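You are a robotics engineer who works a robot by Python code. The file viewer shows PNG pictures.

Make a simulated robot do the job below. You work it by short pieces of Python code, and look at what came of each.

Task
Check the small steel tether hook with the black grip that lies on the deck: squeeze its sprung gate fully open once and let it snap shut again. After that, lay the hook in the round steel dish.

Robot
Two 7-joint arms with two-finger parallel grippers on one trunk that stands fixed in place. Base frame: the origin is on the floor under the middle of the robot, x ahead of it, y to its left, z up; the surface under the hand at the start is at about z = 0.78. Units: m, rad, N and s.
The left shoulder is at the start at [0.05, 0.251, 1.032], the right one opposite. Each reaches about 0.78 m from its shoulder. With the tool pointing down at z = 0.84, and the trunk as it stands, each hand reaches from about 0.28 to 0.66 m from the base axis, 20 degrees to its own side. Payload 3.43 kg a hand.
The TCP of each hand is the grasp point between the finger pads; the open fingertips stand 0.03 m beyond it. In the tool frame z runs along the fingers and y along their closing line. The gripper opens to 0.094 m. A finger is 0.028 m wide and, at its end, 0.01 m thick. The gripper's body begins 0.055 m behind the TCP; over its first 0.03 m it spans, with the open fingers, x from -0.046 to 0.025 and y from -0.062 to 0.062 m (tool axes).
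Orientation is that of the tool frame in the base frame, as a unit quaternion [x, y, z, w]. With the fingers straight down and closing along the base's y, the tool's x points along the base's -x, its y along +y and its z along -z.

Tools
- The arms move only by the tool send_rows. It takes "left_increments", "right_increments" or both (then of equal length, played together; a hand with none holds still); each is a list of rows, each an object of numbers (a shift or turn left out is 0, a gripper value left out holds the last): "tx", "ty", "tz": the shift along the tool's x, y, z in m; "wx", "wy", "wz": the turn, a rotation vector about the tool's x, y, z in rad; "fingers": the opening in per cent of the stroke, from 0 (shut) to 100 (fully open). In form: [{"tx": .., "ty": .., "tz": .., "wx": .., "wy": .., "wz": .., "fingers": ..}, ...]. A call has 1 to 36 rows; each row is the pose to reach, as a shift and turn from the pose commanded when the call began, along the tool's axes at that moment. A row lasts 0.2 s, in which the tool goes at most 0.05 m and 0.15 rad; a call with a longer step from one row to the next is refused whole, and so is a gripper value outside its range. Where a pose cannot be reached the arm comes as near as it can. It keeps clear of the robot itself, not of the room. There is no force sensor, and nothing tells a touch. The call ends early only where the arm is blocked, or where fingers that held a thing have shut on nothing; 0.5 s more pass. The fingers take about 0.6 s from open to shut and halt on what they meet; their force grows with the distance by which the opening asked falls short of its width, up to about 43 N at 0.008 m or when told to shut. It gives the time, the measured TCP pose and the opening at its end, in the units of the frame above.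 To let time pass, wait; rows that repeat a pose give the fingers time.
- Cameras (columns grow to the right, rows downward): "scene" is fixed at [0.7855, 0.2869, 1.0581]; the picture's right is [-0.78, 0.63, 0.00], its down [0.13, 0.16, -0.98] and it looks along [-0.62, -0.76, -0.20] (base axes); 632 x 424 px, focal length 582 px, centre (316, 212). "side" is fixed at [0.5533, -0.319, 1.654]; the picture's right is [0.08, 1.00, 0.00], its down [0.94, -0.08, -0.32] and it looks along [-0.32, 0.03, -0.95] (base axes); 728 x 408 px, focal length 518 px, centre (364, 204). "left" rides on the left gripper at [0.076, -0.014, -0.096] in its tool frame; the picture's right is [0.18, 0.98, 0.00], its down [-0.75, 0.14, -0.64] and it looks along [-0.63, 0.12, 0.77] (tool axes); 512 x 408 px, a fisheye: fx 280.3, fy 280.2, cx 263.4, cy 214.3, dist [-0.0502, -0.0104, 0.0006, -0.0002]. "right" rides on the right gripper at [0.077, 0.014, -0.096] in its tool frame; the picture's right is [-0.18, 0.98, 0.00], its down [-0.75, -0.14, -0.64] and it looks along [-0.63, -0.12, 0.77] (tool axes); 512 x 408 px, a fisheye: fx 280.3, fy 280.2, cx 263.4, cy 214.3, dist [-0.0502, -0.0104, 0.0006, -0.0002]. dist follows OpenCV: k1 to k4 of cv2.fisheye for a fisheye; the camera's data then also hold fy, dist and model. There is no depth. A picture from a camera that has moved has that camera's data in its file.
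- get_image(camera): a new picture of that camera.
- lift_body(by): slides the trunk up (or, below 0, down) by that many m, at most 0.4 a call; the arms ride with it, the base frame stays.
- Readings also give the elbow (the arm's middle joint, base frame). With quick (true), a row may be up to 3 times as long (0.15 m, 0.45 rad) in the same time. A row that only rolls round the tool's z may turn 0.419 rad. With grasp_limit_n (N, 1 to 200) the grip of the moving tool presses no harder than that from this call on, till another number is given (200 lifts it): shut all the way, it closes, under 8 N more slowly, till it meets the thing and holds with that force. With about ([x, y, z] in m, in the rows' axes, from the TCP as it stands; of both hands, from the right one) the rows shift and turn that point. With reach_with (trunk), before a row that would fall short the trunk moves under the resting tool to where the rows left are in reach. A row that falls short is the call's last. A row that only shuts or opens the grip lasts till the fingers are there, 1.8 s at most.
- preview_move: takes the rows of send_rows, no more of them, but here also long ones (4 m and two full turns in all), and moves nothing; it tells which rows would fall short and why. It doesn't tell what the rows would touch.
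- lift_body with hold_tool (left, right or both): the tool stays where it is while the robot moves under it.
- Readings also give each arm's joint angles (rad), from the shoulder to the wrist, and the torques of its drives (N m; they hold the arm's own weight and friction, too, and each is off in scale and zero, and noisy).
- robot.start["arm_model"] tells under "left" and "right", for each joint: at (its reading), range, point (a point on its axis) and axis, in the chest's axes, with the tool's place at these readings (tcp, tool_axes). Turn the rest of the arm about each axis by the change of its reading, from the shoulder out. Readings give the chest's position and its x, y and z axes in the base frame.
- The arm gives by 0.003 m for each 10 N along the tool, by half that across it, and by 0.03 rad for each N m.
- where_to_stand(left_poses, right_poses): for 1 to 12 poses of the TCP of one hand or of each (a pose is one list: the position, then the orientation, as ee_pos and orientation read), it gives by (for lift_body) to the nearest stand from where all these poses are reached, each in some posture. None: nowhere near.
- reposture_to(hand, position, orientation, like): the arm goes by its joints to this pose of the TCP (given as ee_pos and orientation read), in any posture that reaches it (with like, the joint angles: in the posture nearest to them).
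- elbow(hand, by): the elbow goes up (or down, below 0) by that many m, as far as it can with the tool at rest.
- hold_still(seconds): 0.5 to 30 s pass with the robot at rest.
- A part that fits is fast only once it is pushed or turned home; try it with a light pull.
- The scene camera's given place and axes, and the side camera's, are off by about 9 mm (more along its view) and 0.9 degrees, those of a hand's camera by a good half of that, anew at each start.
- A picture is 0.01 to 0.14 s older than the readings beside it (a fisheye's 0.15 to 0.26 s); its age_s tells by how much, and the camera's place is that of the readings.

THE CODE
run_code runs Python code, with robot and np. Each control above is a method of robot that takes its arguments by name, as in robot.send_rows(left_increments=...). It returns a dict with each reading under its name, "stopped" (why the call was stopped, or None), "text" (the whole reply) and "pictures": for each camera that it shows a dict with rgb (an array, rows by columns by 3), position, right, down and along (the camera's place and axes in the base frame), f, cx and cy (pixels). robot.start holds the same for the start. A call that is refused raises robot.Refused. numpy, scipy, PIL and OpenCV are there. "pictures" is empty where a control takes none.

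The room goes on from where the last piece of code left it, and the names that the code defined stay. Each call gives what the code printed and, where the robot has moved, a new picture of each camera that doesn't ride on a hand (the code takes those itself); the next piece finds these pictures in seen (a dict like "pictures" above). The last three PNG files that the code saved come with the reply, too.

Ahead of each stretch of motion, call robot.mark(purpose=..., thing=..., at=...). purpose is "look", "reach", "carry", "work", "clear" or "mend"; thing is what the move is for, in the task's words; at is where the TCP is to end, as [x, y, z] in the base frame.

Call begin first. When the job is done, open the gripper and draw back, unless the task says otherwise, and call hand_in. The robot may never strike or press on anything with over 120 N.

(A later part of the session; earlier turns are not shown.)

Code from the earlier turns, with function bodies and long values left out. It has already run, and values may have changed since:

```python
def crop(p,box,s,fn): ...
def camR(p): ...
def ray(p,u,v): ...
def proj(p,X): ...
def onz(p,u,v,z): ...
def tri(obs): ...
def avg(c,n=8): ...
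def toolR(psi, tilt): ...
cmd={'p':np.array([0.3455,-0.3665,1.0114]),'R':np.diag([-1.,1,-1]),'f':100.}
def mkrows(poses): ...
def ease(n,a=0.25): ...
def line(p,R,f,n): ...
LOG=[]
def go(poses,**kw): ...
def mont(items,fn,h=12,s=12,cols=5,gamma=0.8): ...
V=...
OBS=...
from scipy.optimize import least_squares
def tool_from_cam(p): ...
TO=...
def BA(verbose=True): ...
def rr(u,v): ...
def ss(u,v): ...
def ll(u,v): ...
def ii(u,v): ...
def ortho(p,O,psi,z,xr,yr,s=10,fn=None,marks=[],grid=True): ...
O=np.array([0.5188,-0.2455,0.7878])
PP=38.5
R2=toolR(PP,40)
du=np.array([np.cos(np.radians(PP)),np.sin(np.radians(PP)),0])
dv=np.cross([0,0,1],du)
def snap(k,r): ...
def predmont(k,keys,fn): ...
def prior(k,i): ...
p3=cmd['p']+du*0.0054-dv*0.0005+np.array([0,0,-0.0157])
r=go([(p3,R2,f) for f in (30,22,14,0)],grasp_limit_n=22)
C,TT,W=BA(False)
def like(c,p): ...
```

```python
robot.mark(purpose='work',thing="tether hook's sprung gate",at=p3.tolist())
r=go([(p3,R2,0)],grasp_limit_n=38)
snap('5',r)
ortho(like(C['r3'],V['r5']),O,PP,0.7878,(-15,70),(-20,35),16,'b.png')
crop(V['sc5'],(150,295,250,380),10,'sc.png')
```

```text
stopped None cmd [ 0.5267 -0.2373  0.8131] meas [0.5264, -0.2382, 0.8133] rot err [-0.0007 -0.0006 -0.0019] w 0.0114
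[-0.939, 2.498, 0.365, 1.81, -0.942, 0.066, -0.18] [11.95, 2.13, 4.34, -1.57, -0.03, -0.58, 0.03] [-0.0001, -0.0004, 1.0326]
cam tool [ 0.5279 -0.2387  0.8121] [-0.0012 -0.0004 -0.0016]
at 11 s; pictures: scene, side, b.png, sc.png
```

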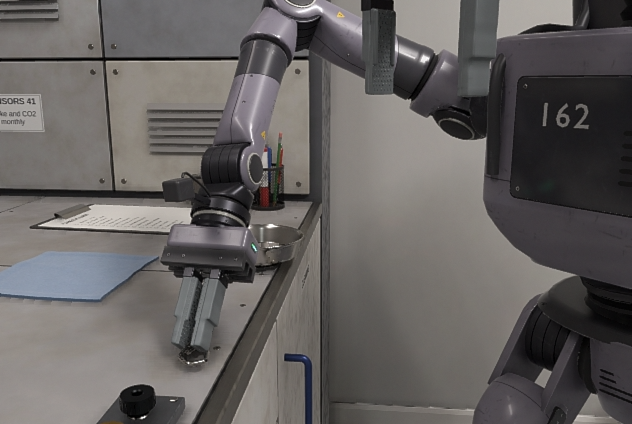

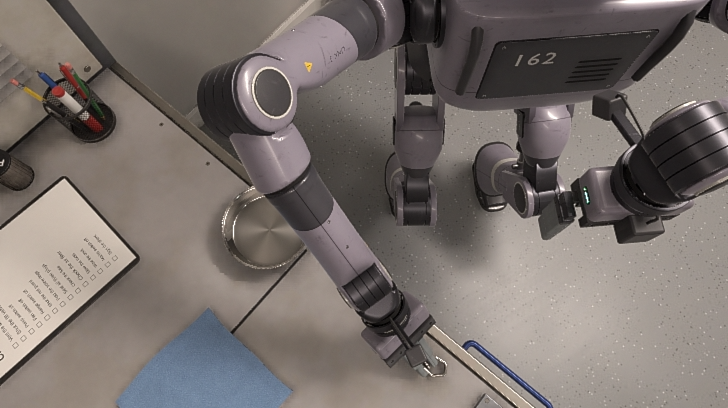

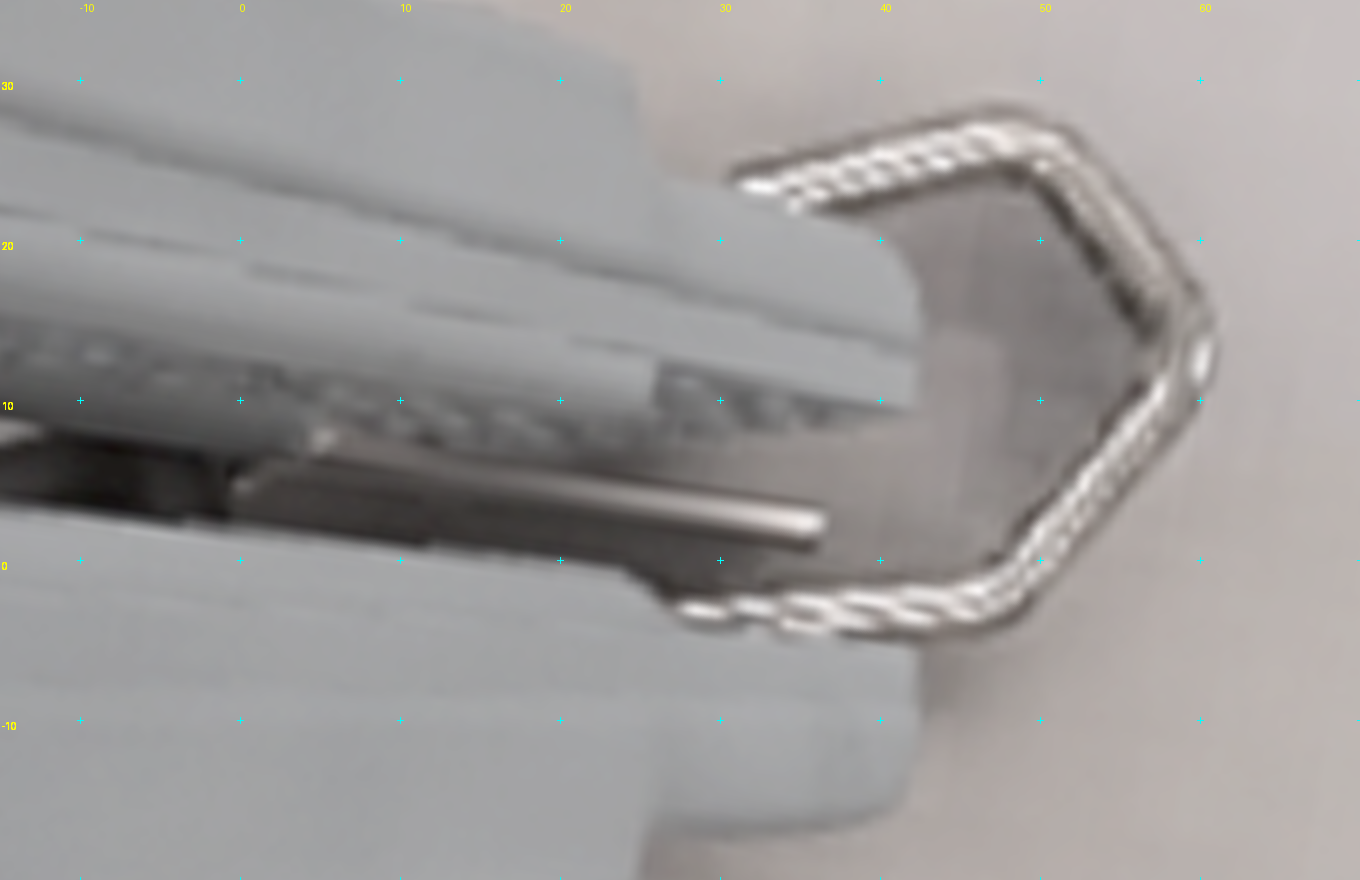

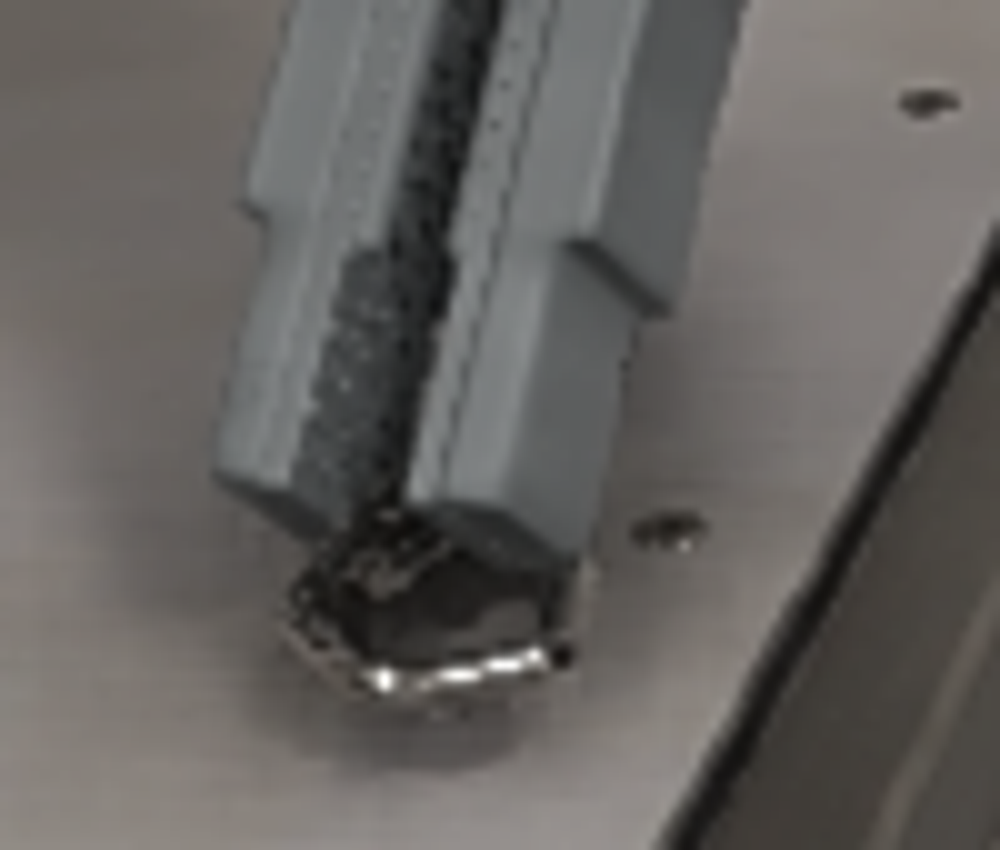

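```python
robot.mark(purpose='work',thing="tether hook's sprung gate (let it snap shut)",at=p3.tolist())
r=go([(p3,R2,42)])
snap('6',r)
ortho(like(C['r3'],V['r6']),O,PP,0.7878,(-50,70),(-30,35),12,'b.png')
crop(V['sc6'],(150,295,250,380),10,'sc.png')
# dish fit
rim={'si1':[(210+u/10-.5,170+v/10-.5) for u,v in [(570,133),(400,180),(250,300),(150,440),(122,580),(160,740),(250,860),(400,962),(550,985),(700,958),(850,865)]],
'r0':[(90+u/4-.5,v/4-.5) for u,v in [(320,46),(190,76),(100,165),(54,290),(72,410),(140,495),(280,548),(420,522),(510,440),(556,290),(530,170),(440,78)]],
'sc0':[(190+u/8-.5,205+v/8-.5) for u,v in [(168,260),(250,197),(420,162),(570,156),(750,175),(880,215),(910,252),(830,310),(680,342),(500,352),(330,342),(220,312)]]}
flo={'si1':[(210+u/10-.5,170+v/10-.5) for u,v in [(700,268),(530,262),(355,355),(245,530),(235,660),(400,915)]],
'r0':[(90+u/4-.5,v/4-.5) for u,v in [(330,85),(220,115),(150,200),(125,300),(170,420),(300,476),(440,435),(522,300),(500,170),(430,108)]]}
def rs(x):
    e=[]
    for D,z,R in [(rim,x[2],x[3]),(flo,x[4],x[5])]:
        for c in D:
            for uv in D[c]: e.append((np.linalg.norm(onz(C[c],*uv,z)[:2]-x[:2])-R)*(0.4 if c=='sc0' else 1))
    return np.array(e)*1000
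s=least_squares(rs,[.296,-.467,.82,.08,.785,.06],x_scale=.001);print(s.x,s.fun.std());DISH=s.x
```

```text
stopped None cmd [ 0.5267 -0.2373  0.8131] meas [0.5263, -0.2383, 0.8132] rot err [-0.001   0.0001 -0.0025] w 0.0393
[-0.939, 2.498, 0.365, 1.81, -0.942, 0.066, -0.18] [11.95, 2.74, 4.39, -1.86, 0.01, -0.59, 0.04] [-0.0001, -0.0004, 1.0326]
cam tool [ 0.5279 -0.2387  0.8121] [-0.0008 -0.0004 -0.0017]
[ 0.2959 -0.4669  0.8204  0.0741  0.7942  0.0625] 0.876639929292536
at 12 s; pictures: scene, side, b.png, sc.png
```

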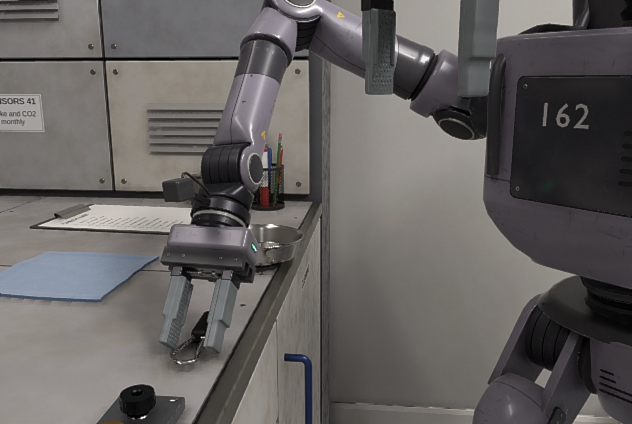

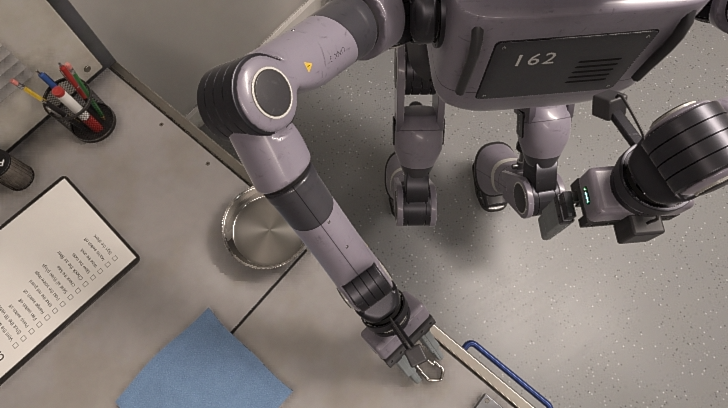

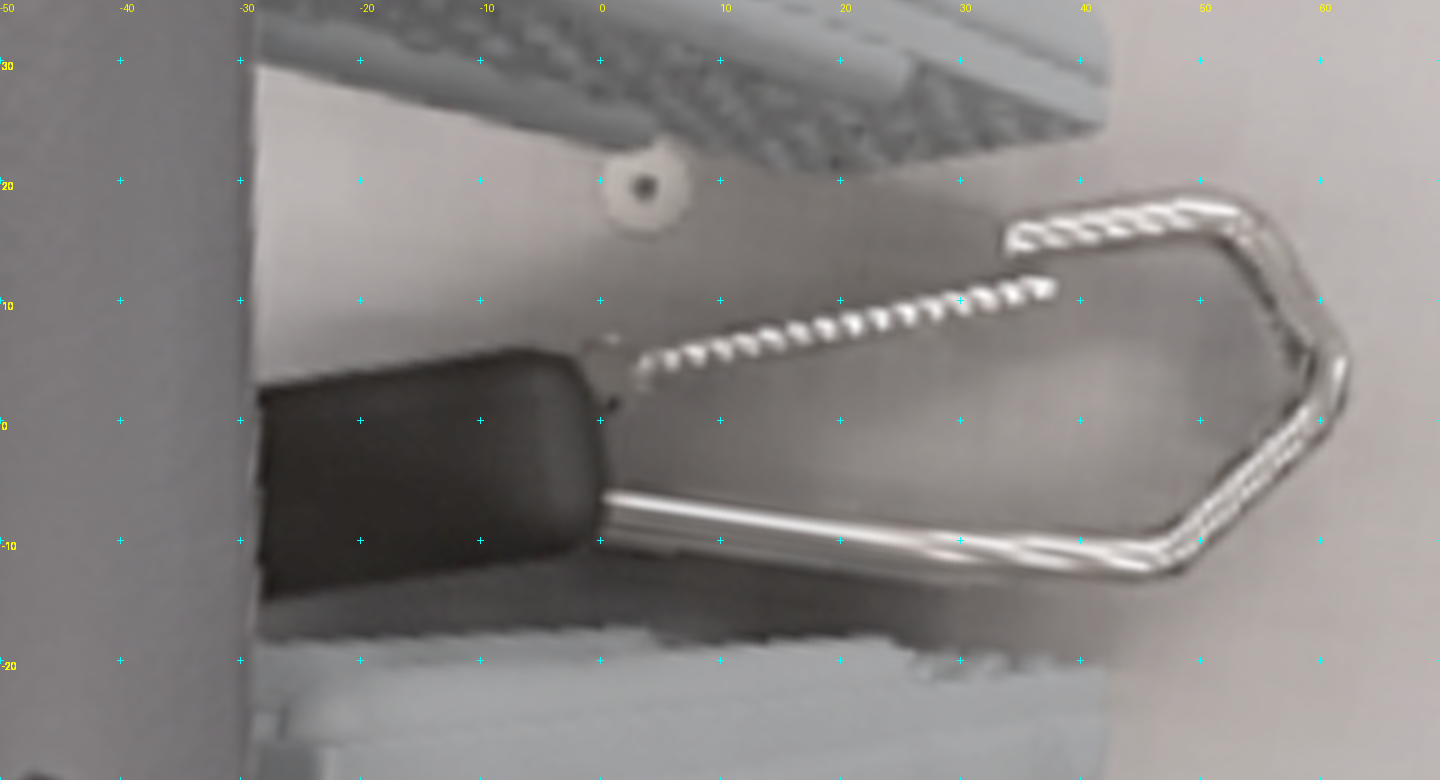

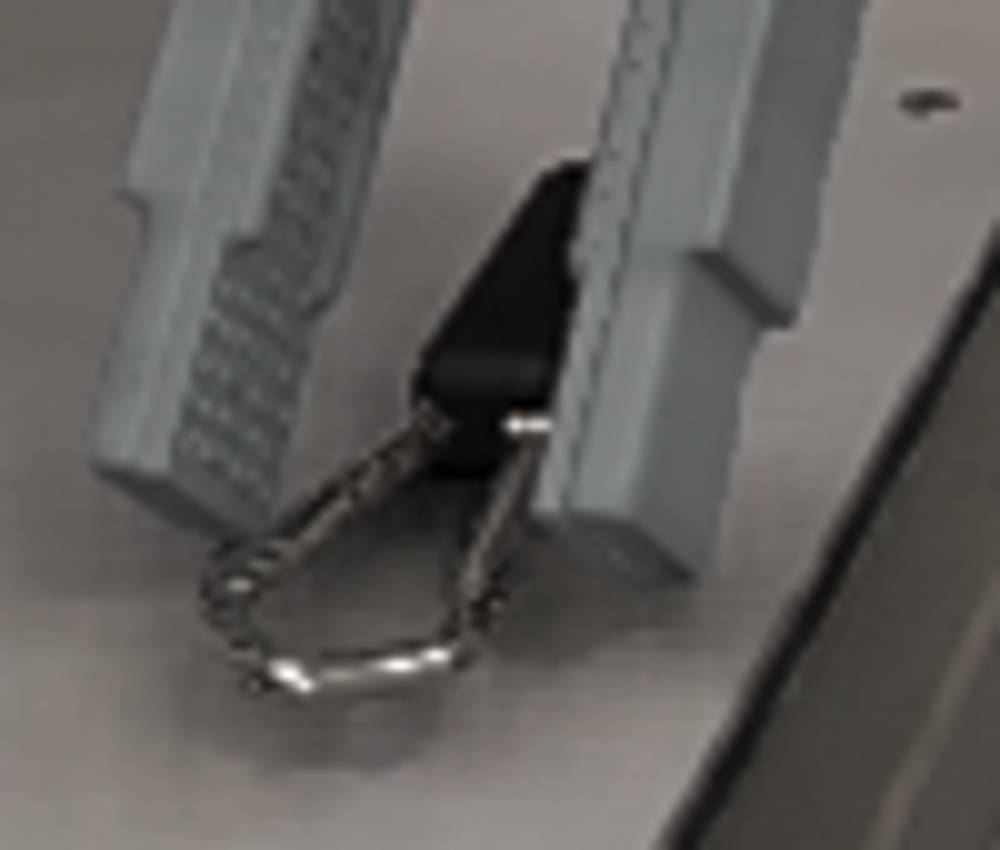

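```python
HP=46.5;ha=np.array([np.cos(np.radians(HP)),np.sin(np.radians(HP)),0]);hb=np.cross([0,0,1],ha)
G=O+du*0.001-dv*0.0025
KC=np.array([-0.0132,0,0.03])
c0=cmd['p']+cmd['R']@KC
c1=G-ha*0.032+np.array([0,0.0007,0]);c1[2]=0.7817
poses=[]
for s in ease(9):
    R=toolR(PP+(HP-PP)*s,40-25*s); c=c0+(c1-c0)*s+np.array([0,0,0.005*np.sin(np.pi*s)])
    poses.append((c-R@KC,R,42))
print(robot.preview_move(right_increments=mkrows(poses))['text'])
robot.mark(purpose='reach',thing="tether hook's black grip",at=poses[-1][0].tolist())
r=go(poses)
snap('7',r);prior('7',len(LOG)-1);C,TT,W=BA(False)
predmont('7',['screw1','screw2','pscrew','clothB','knob'],'a.png')
crop(V['r7'],(0,0,512,408),3,'r.png')
crop(V['sc7'],(150,285,250,380),10,'sc.png')
```

```text
every row is in reach
stopped None cmd [ 0.5025 -0.2657  0.8141] meas [0.5029, -0.2657, 0.8128] rot err [ 0.001   0.0003 -0.0006] w 0.0393
[-0.976, 2.478, 0.552, 1.67, -1.004, 0.714, -0.251] [12.68, 1.9, 5.03, -1.67, 0.11, -0.37, -0.05] [-0.0, 0.0, 1.031]
cam tool [ 0.5015 -0.2674  0.814 ] [-0.0006  0.0009 -0.0028]
at 14 s; pictures: scene, side, a.png, r.png, sc.png
```

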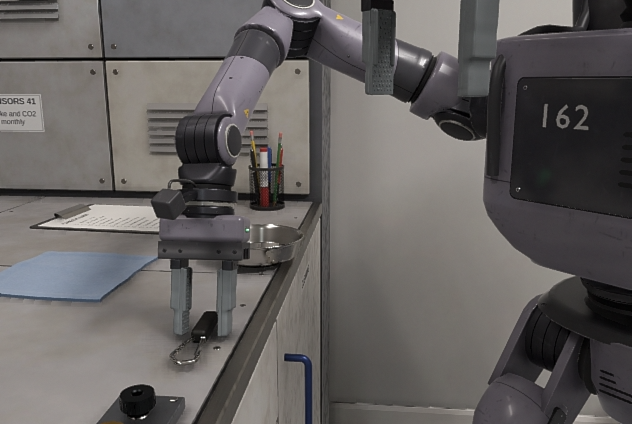

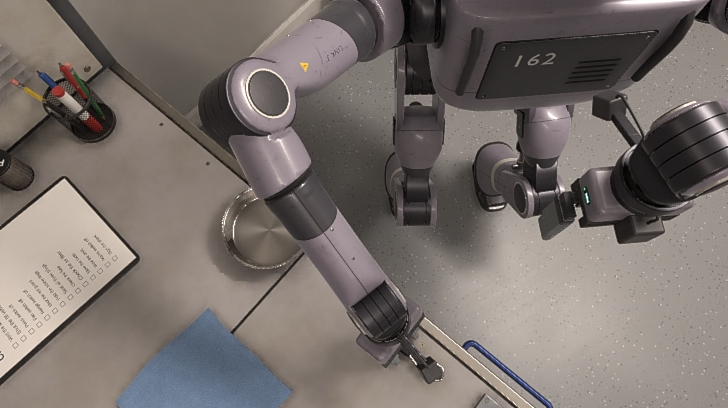

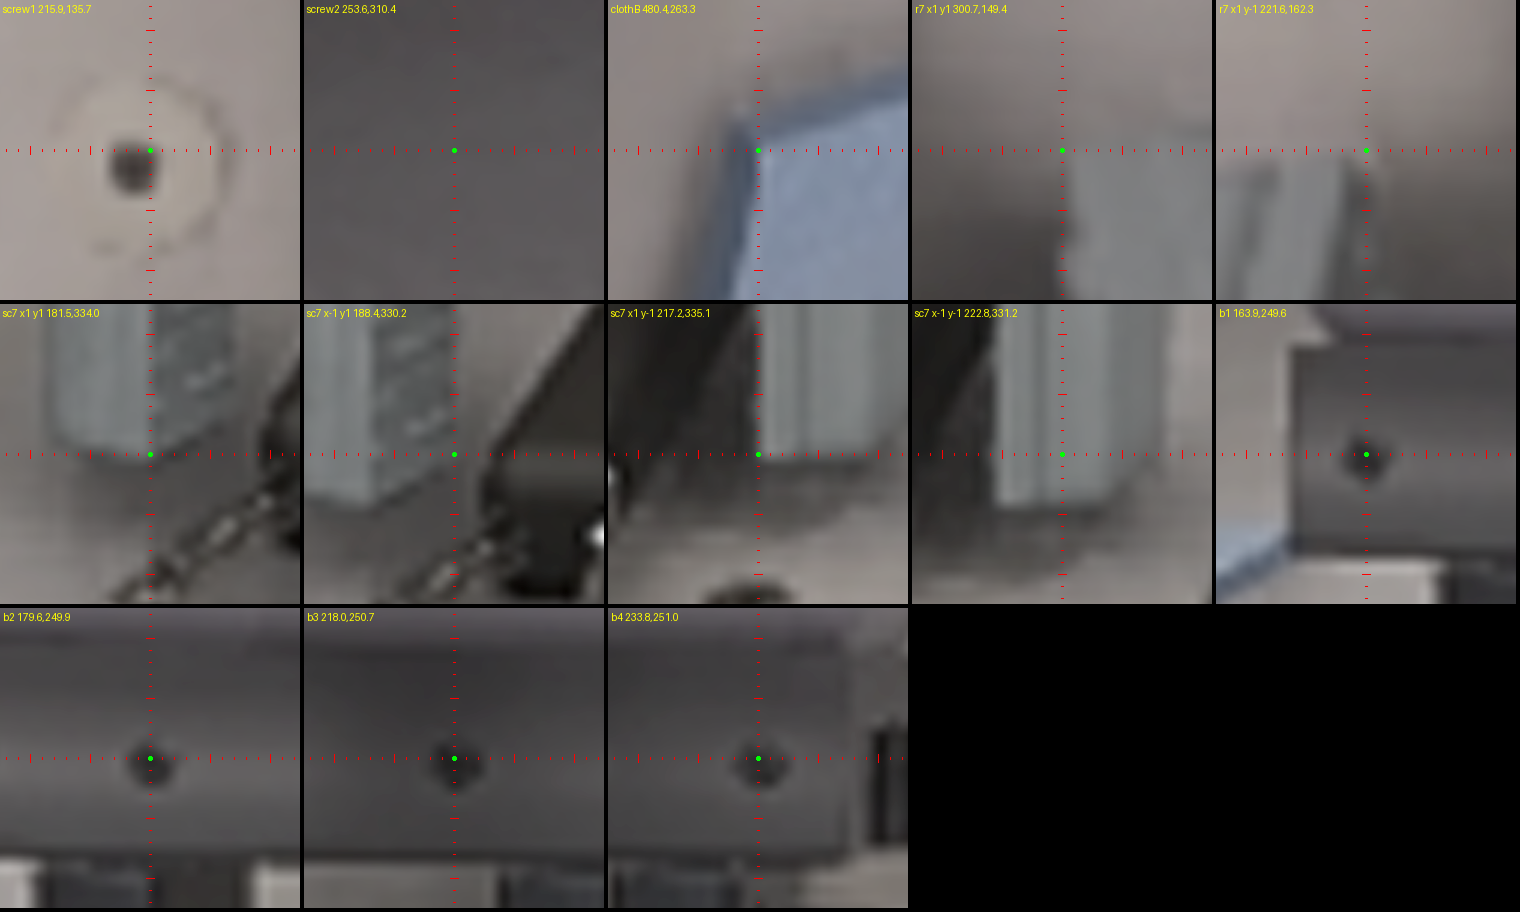

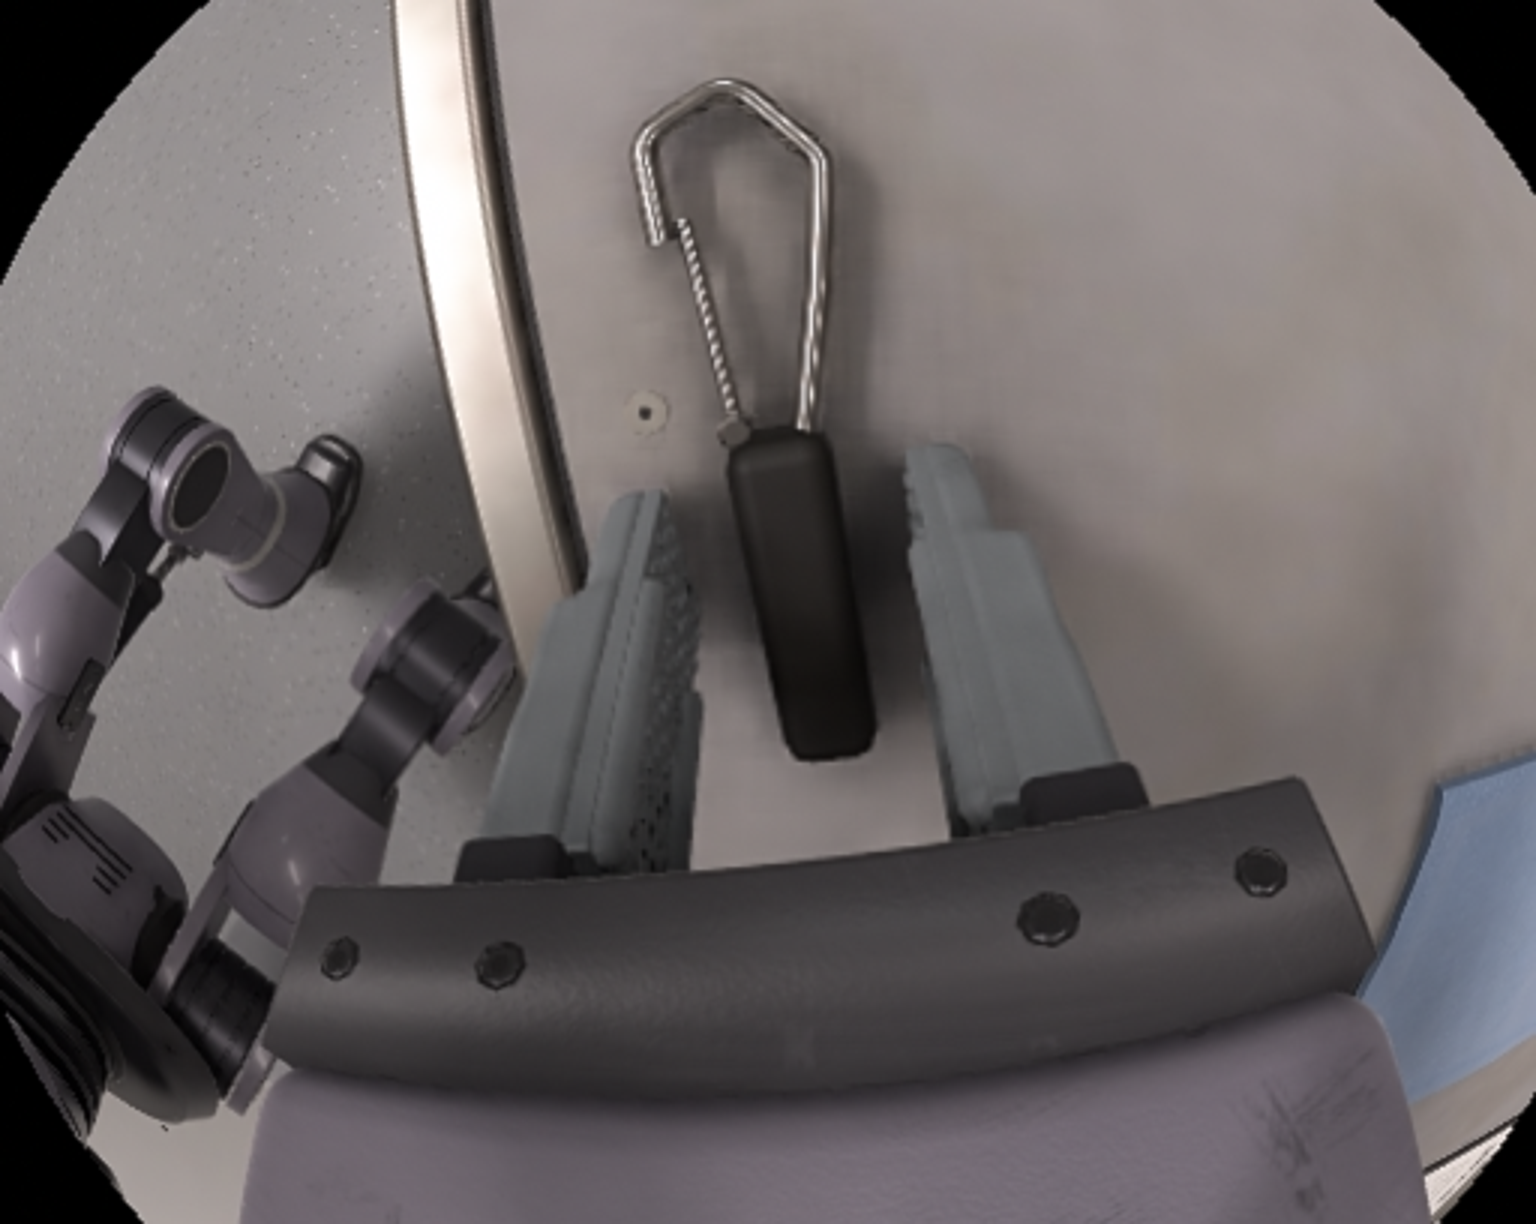

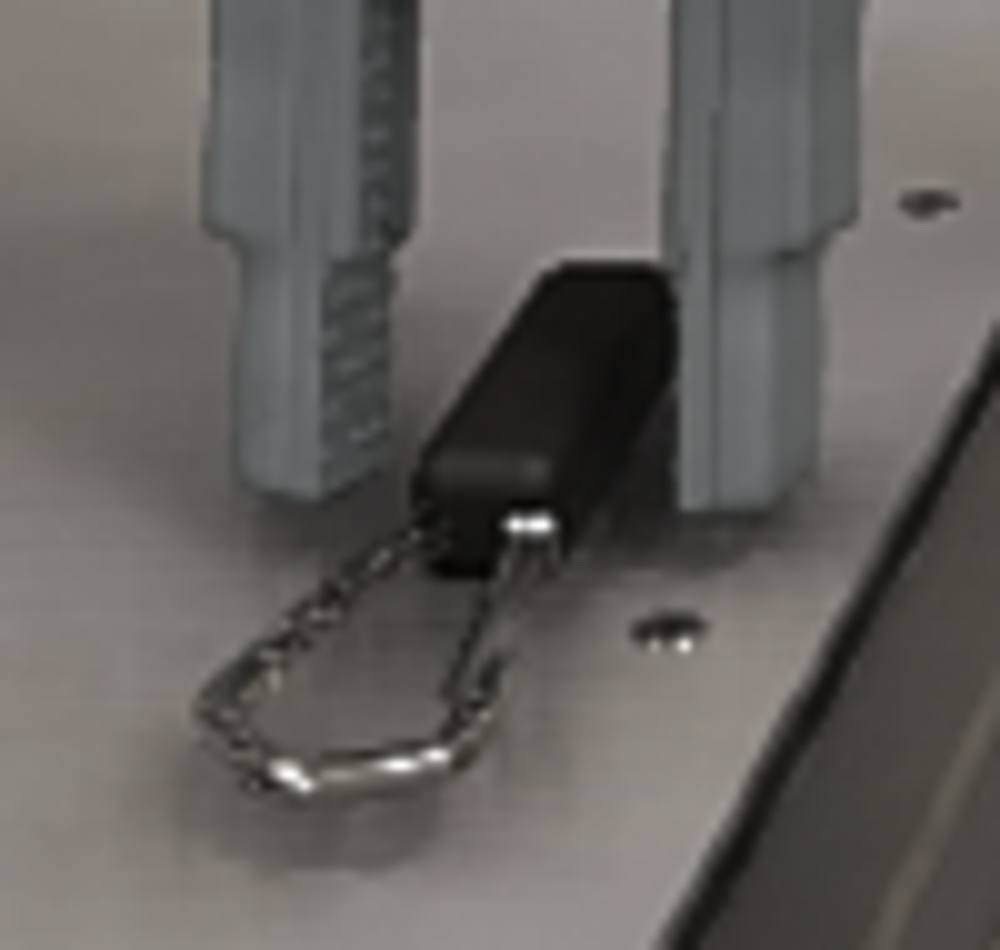

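```python
robot.mark(purpose='reach',thing="tether hook's black grip",at=cmd['p'].tolist())
r=go([(cmd['p'],cmd['R'],f) for f in (28,0)],grasp_limit_n=28)
snap('8',r)
OBS['screw1']['r7']=(214.5,137.1);OBS['clothB']['r7']=(480.4,262.8)
for b,uv in zip(TO,[(163.9,250.2),(179.7,250.6),(218.2,251.3),(234,251.6)]): TO[b].append(('sc7','7',*uv))
C,TT,W=BA(False);print(TT['7'][0]-cmd['p'],W['screw1'],W['dish'])
pg,Rg=cmd['p'].copy(),cmd['R'].copy()
ortho(like(C['r7'],V['r8']),TT['7'][0],HP,0.7875,(-50,100),(-30,35),10,'b.png')
HD=0.;Rd=toolR(HD,15);hd=np.array([np.cos(np.radians(HD)),np.sin(np.radians(HD)),0])
pd=np.array([DISH[0],DISH[1],pg[2]+0.058])-hd*0.027
def bez(Pts,s):
    Q=[np.array(q,float) for q in Pts]
    while len(Q)>1: Q=[a+(b-a)*s for a,b in zip(Q[:-1],Q[1:])]
    return Q[0]
def sm(s,a,b):
    t=np.clip((s-a)/(b-a),0,1);return t*t*(3-2*t)
carry=[(bez([pg,pg+[0,0,.11],pd+[0,0,.06],pd],s),toolR(HP+(HD-HP)*sm(s,.08,1),15),0) for s in ease(18)]
print(robot.preview_move(right_increments=mkrows(carry+[(pd-[0,0,.055],Rd,0)]))['text'])
```

```text
stopped None cmd [ 0.5025 -0.2657  0.8141] meas [0.5029, -0.2658, 0.8129] rot err [-0.     -0.0023 -0.001 ] w 0.0173
[-0.974, 2.478, 0.55, 1.672, -1.004, 0.712, -0.253] [12.27, 2.21, 4.9, -1.91, 0.03, -0.28, 0.04] [-0.0, 0.0, 1.0311]
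cam tool [ 0.5015 -0.2675  0.8142] [-0.0006  0.0001 -0.0026]
[ 0.0001 -0.0005 -0.001 ] [ 0.5092 -0.2264  0.7798] [ 0.2962 -0.467   0.7932]
every row is in reach
at 16 s; pictures: scene, side, b.png
```

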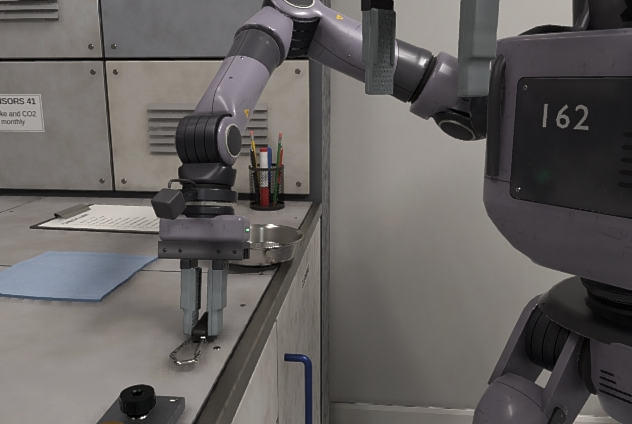

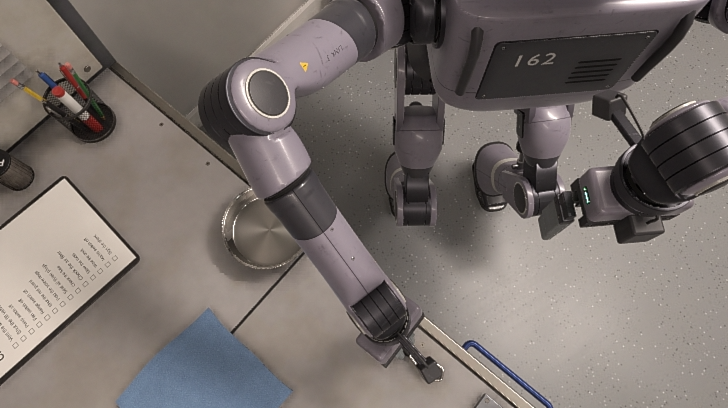

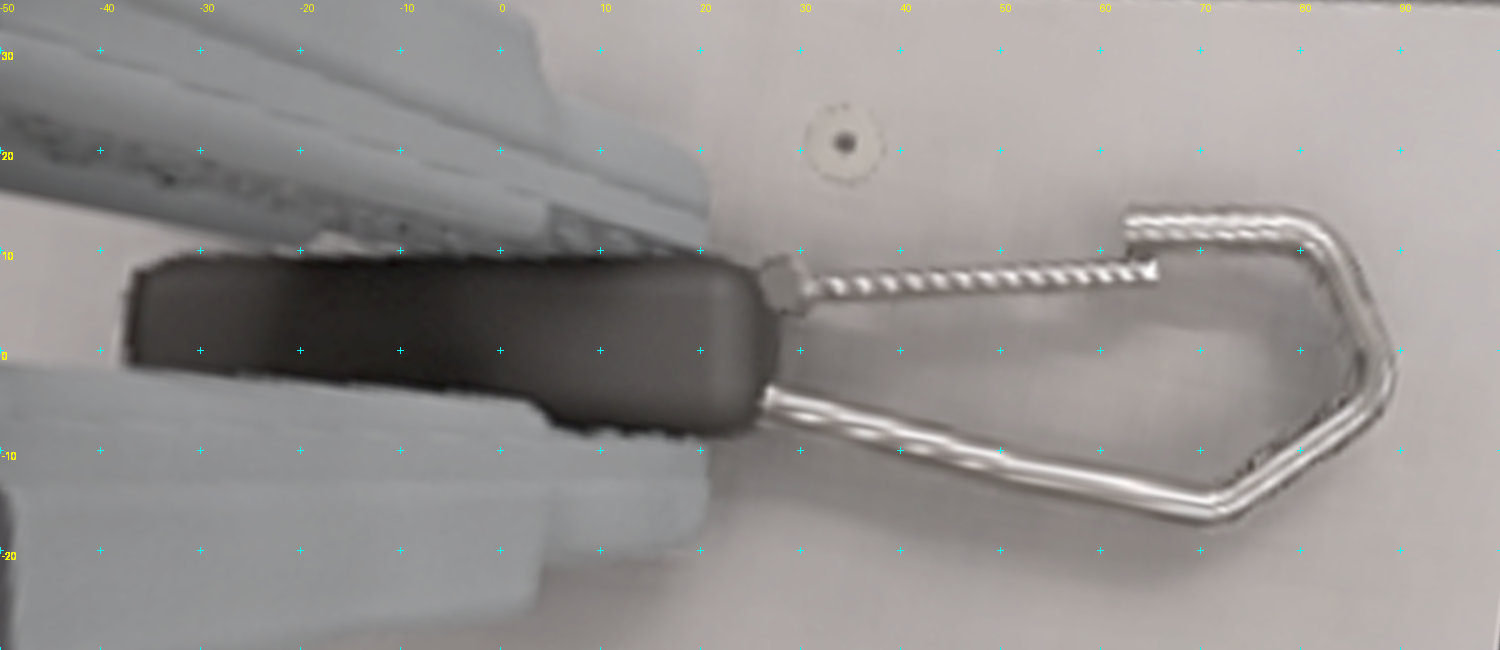

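```python
robot.mark(purpose='carry',thing="tether hook to the round steel dish",at=(pd-[0,0,.047]).tolist())
r=go(carry)
snap('9',r);prior('9',len(LOG)-1);C,TT,W=BA(False)
predmont('9',['screw2','clothA','dish','seam','paperA'],'a.png')
crop(V['r9'],(0,0,512,408),3,'r.png')
crop(V['sc9'],(190,170,330,285),8,'sc.png')
```

```text
stopped None cmd [ 0.2689 -0.4669  0.8721] meas [0.2685, -0.4672, 0.8726] rot err [ 0.0062  0.0012 -0.0012] w 0.0173
[0.518, 2.292, -0.876, 2.297, -1.25, 0.77, 0.169] [2.93, 7.28, 4.81, -1.26, -0.1, -0.34, 0.05] [0.0011, 0.0002, 1.0315]
cam tool [ 0.2687 -0.4689  0.8714] [0.006  0.0015 0.0003]
at 20 s; pictures: scene, side, a.png, r.png, sc.png
```

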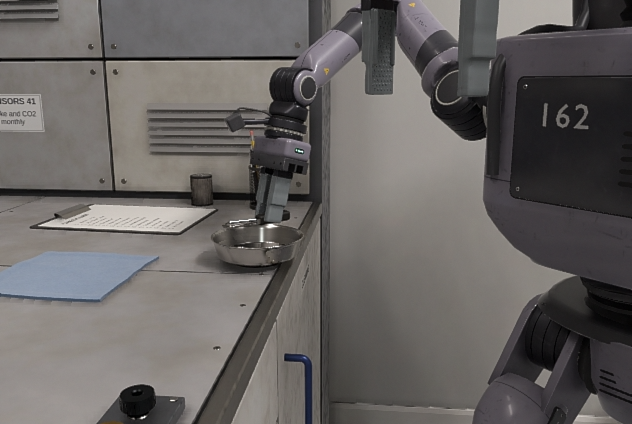

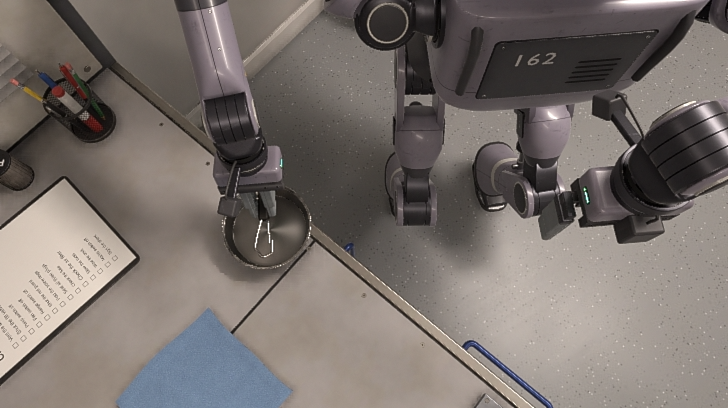

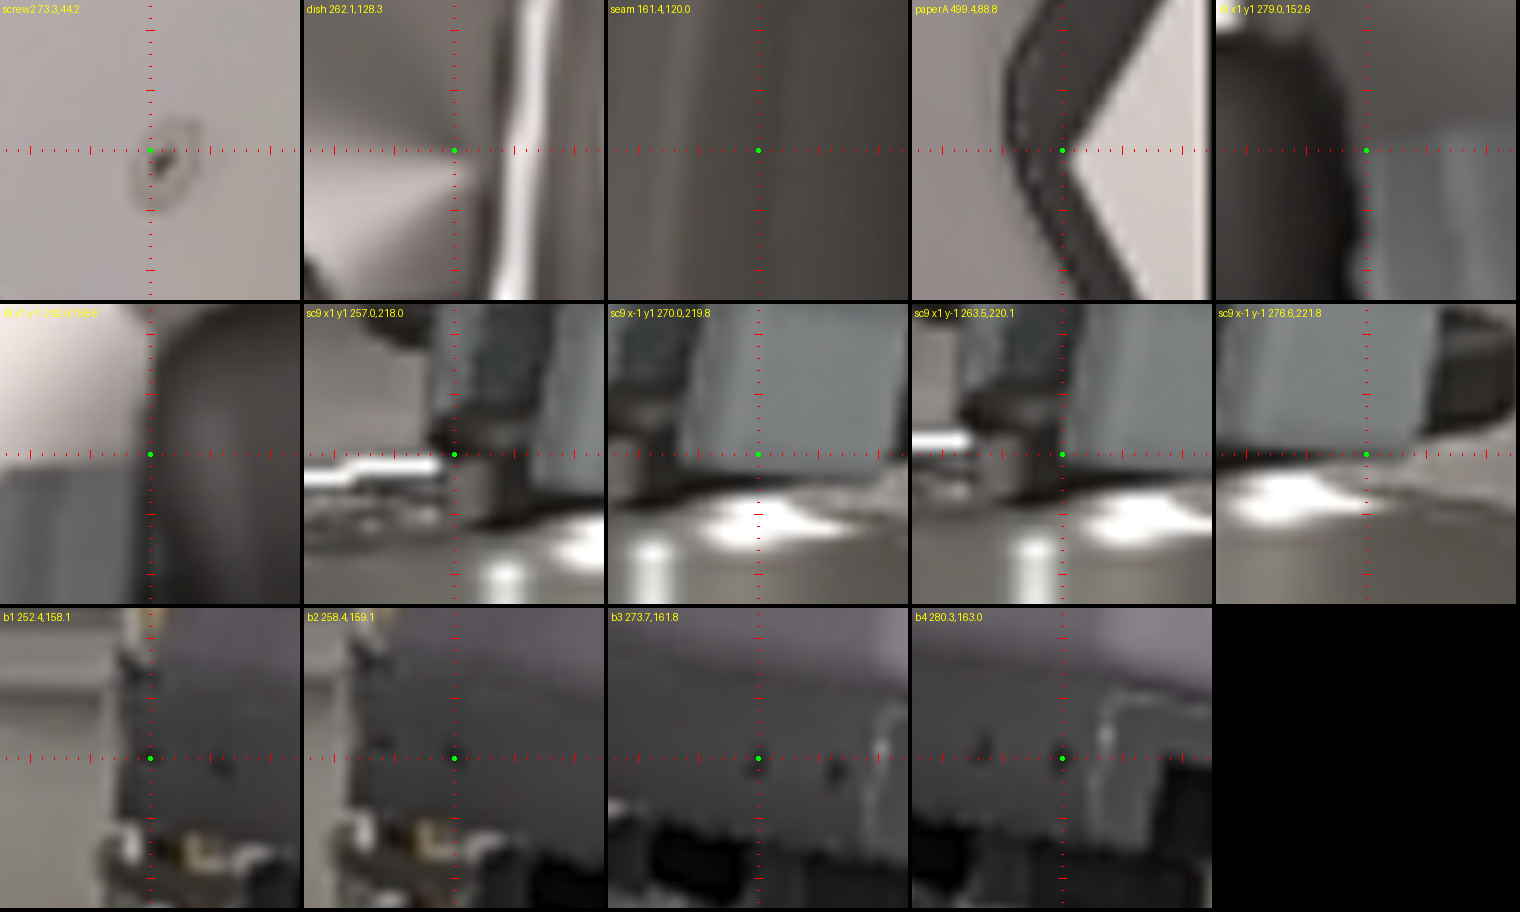

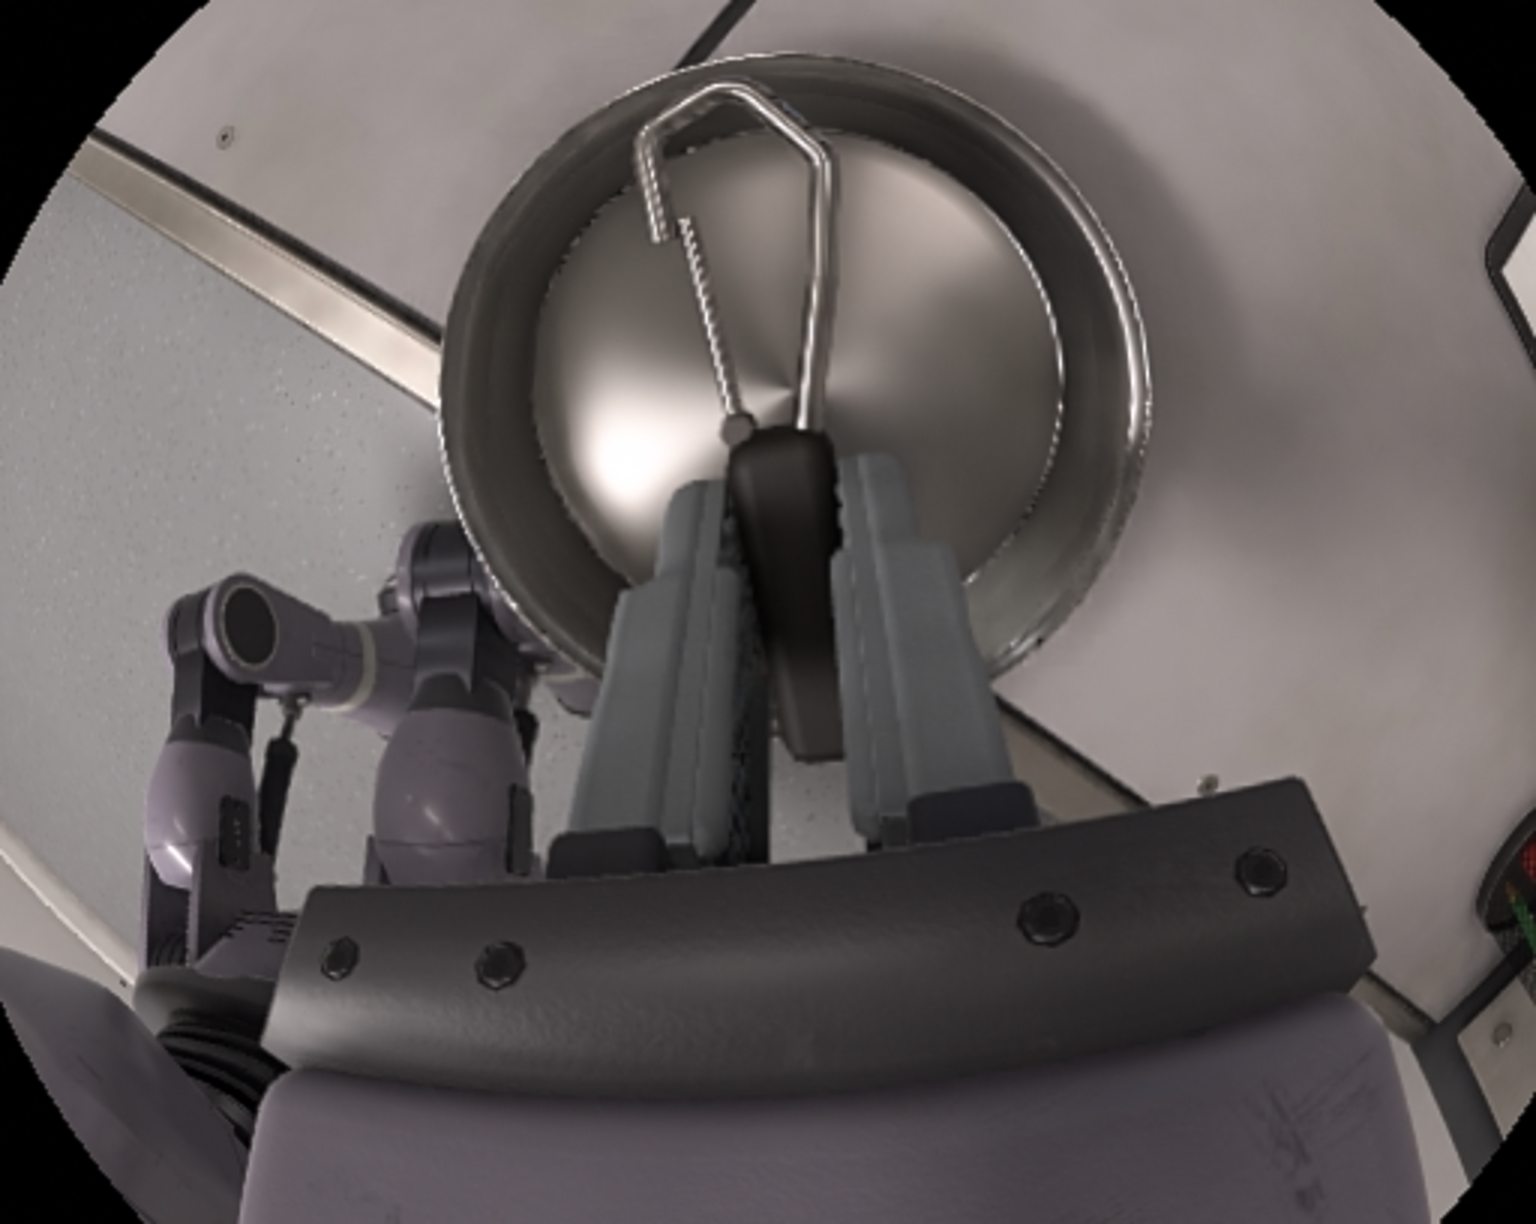

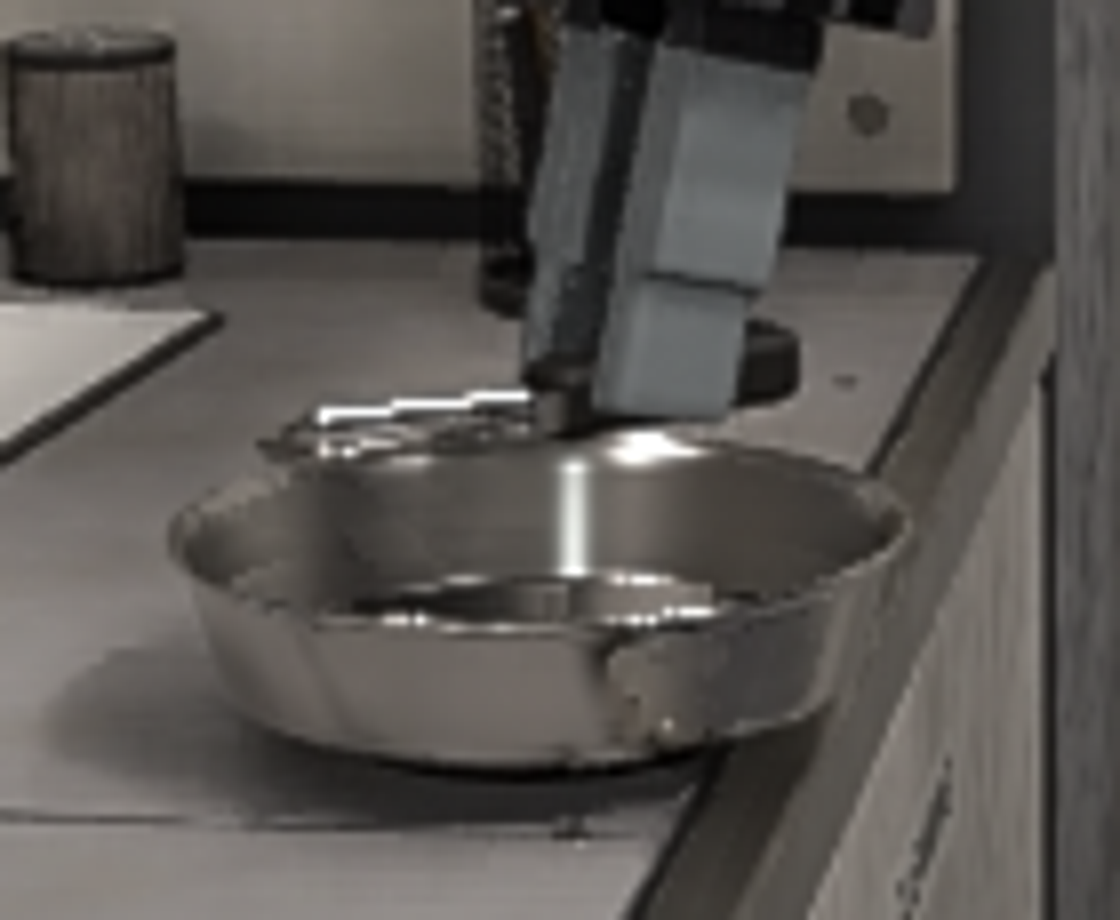

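```python
OBS['screw2']['r9']=(74.4,45.2);OBS['dish']['r9']=(264.0,129.3);OBS['paperA']['r9']=(500,89.8)
for b,uv in zip(TO,[(252.4,158.1),(258.4,159.1),(273.7,162.2),(280.3,163.2)]): TO[b].append(('sc9','9',*uv))
C,TT,W=BA();print(TT['9'][0]-cmd['p'],TT['7'][0]-pg)
rim['r9']=[(u/3-.5,v/3-.5) for u,v in [(790,54),(660,80),(540,160),(465,270),(442,400),(475,550),(550,645),(1020,655),(1110,560),(1147,400),(1115,240),(1020,125),(900,65)]]
flo['r9']=[(u/3-.5,v/3-.5) for u,v in [(760,131),(680,152),(600,210),(545,305),(536,420),(560,505),(620,585),(990,560),(1040,480),(1062,380),(1040,280),(985,200),(900,146)]]
flo['sc0']=[(190+u/8-.5,205+v/8-.5) for u,v in [(420,305),(480,298),(570,295),(650,298)]]
s=least_squares(rs,[.296,-.467,.82,.08,.785,.06],x_scale=.001);print(s.x,s.fun.std(),s.fun.round(1));DISH=s.x
print(tri([(C[c],*uv) for c,uv in OBS['dish'].items()]))
# hook ends in tool frame
tp,tR,_=TT['7']
ends=[tR.T@(np.r_[(tp+ha*x)[:2],0.7795]-tp) for x in (-0.0334,0.027,0.0893)]
tp,tR,_=TT['9'];print([tp+tR@e for e in ends])
```

```text
cost 33.300435023932295 []
[[ 0.0009 -0.0031 -0.018  -0.0174 -0.0004  0.0019]
 [-0.0007  0.0014 -0.0007  0.0006 -0.0047  0.0059]
 [-0.002   0.0004 -0.0083 -0.0044  0.002   0.006 ]
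 [-0.002  -0.0014  0.0001 -0.0013  0.0095  0.0004]
 [ 0.      0.0001  0.0001  0.0008  0.0002  0.0009]
 [-0.      0.0002 -0.0001 -0.0006 -0.0004  0.0025]
 [ 0.0002  0.0002  0.0001 -0.0002 -0.      0.0005]
 [-0.0009  0.      0.0008  0.0005  0.0022  0.0002]
 [-0.     -0.0007 -0.0003 -0.0002 -0.0002 -0.001 ]
 [-0.     -0.     -0.     -0.     -0.      0.    ]
 [ 0.     -0.      0.      0.     -0.      0.    ]
 [-0.     -0.     -0.     -0.     -0.      0.    ]
 [ 0.0003 -0.0001 -0.0007 -0.0014 -0.0011 -0.0013]
 [ 0.     -0.      0.      0.     -0.      0.    ]
 [ 0.0003  0.0002  0.      0.0004 -0.0009 -0.0006]] [ 0.0131  0.0008  0.0239 -0.0645  0.0395  0.0217]
screw1 [ 0.5091 -0.2264  0.7796] [0.0004 0.0003 0.0005]
screw2 [ 0.4206 -0.3146  0.7796] [0.0004 0.0005 0.0005]
clothA [ 0.4191 -0.5739  0.7847] [0.0008 0.0011 0.0012]
clothB [ 0.5619 -0.439   0.7847] [0.0006 0.0008 0.0009]
dish [ 0.2957 -0.4678  0.7922] [0.0006 0.0006 0.002 ]
paperA [ 0.3218 -0.6981  0.7842] [0.0009 0.0016 0.0015]
pscrew [ 0.602  -0.1383  0.7925] [0.0005 0.0005 0.0005]
knob [ 0.6343 -0.137   0.8111] [0.0006 0.0007 0.0007]
seam [ 0.3172 -0.3913  0.7791] [0.0007 0.0007 0.0007]
[ 0.0001 -0.0005 -0.    ] [ 0.     -0.0006 -0.0011]
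[ 0.2954 -0.4675  0.8204  0.0742  0.793   0.0628] 0.8447134276857632 [ 1.2  0.1 -1.9  0.1  0.1 -1.2 -2.4 -0.8 -0.6 -0.3 -0.8  0.   1.  -1.2
 -0.9  0.3 -0.   0.1  1.7  0.9 -0.3  0.3  0.   0.2  1.2  1.8  0.9 -1.4
 -0.8  0.2  0.9  1.   0.6  0.9  0.2 -0.1 -0.4 -0.8 -0.5 -0.8  0.6  0.4
 -1.   1.  -0.2  1.4  1.6  1.1 -0.6  0.6  0.2 -0.  -0.4  0.5 -0.4  1.2
 -1.1 -0.3  1.5 -0.6 -0.8 -0.8  0.5 -0.3 -0.3  0.2 -0.1 -0.7 -1.   0.3
  1.8 -0.3 -0.8  0.   0.4  0.9  0.7  0.2  0.1 -0.3 -0.4]
(array([ 0.2956, -0.4677,  0.7925]), [0.0002, 0.0001, 0.0002])
[array([ 0.2357, -0.4672,  0.8385]), array([ 0.2961, -0.4671,  0.8385]), array([ 0.3584, -0.467 ,  0.8386])]
at 20 s; pictures: none, as the robot has not moved
```

```python
pl=cmd['p']+np.array([0,-0.0004,-0.047])
robot.mark(purpose='carry',thing="tether hook into the round steel dish",at=pl.tolist())
ss_=[.08,.27,.5,.7,.85,.94,.985,1]
r=go([(cmd['p']+(pl-cmd['p'])*s,Rd,0) for s in ss_])
snap('10',r);prior('10',len(LOG)-1);C,TT,W=BA(False)
predmont('10',['screw2','clothA','dish','seam','paperA'],'a.png')
crop(V['r10'],(0,0,512,408),3,'r.png')
crop(V['sc10'],(190,170,330,285),8,'sc.png')
```

```text
stopped None cmd [ 0.2689 -0.4673  0.8251] meas [0.2697, -0.4663, 0.8275] rot err [ 0.0003 -0.005  -0.002 ] w 0.0173
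[0.419, 2.211, -0.941, 2.299, -1.44, 0.637, 0.291] [0.9, 7.39, 3.07, -0.69, -0.27, 0.02, 0.04] [0.001, 0.0007, 1.0316]
cam tool [ 0.269  -0.4685  0.8271] [ 0.0038 -0.0024 -0.0001]
at 22 s; pictures: scene, side, a.png, r.png, sc.png
```

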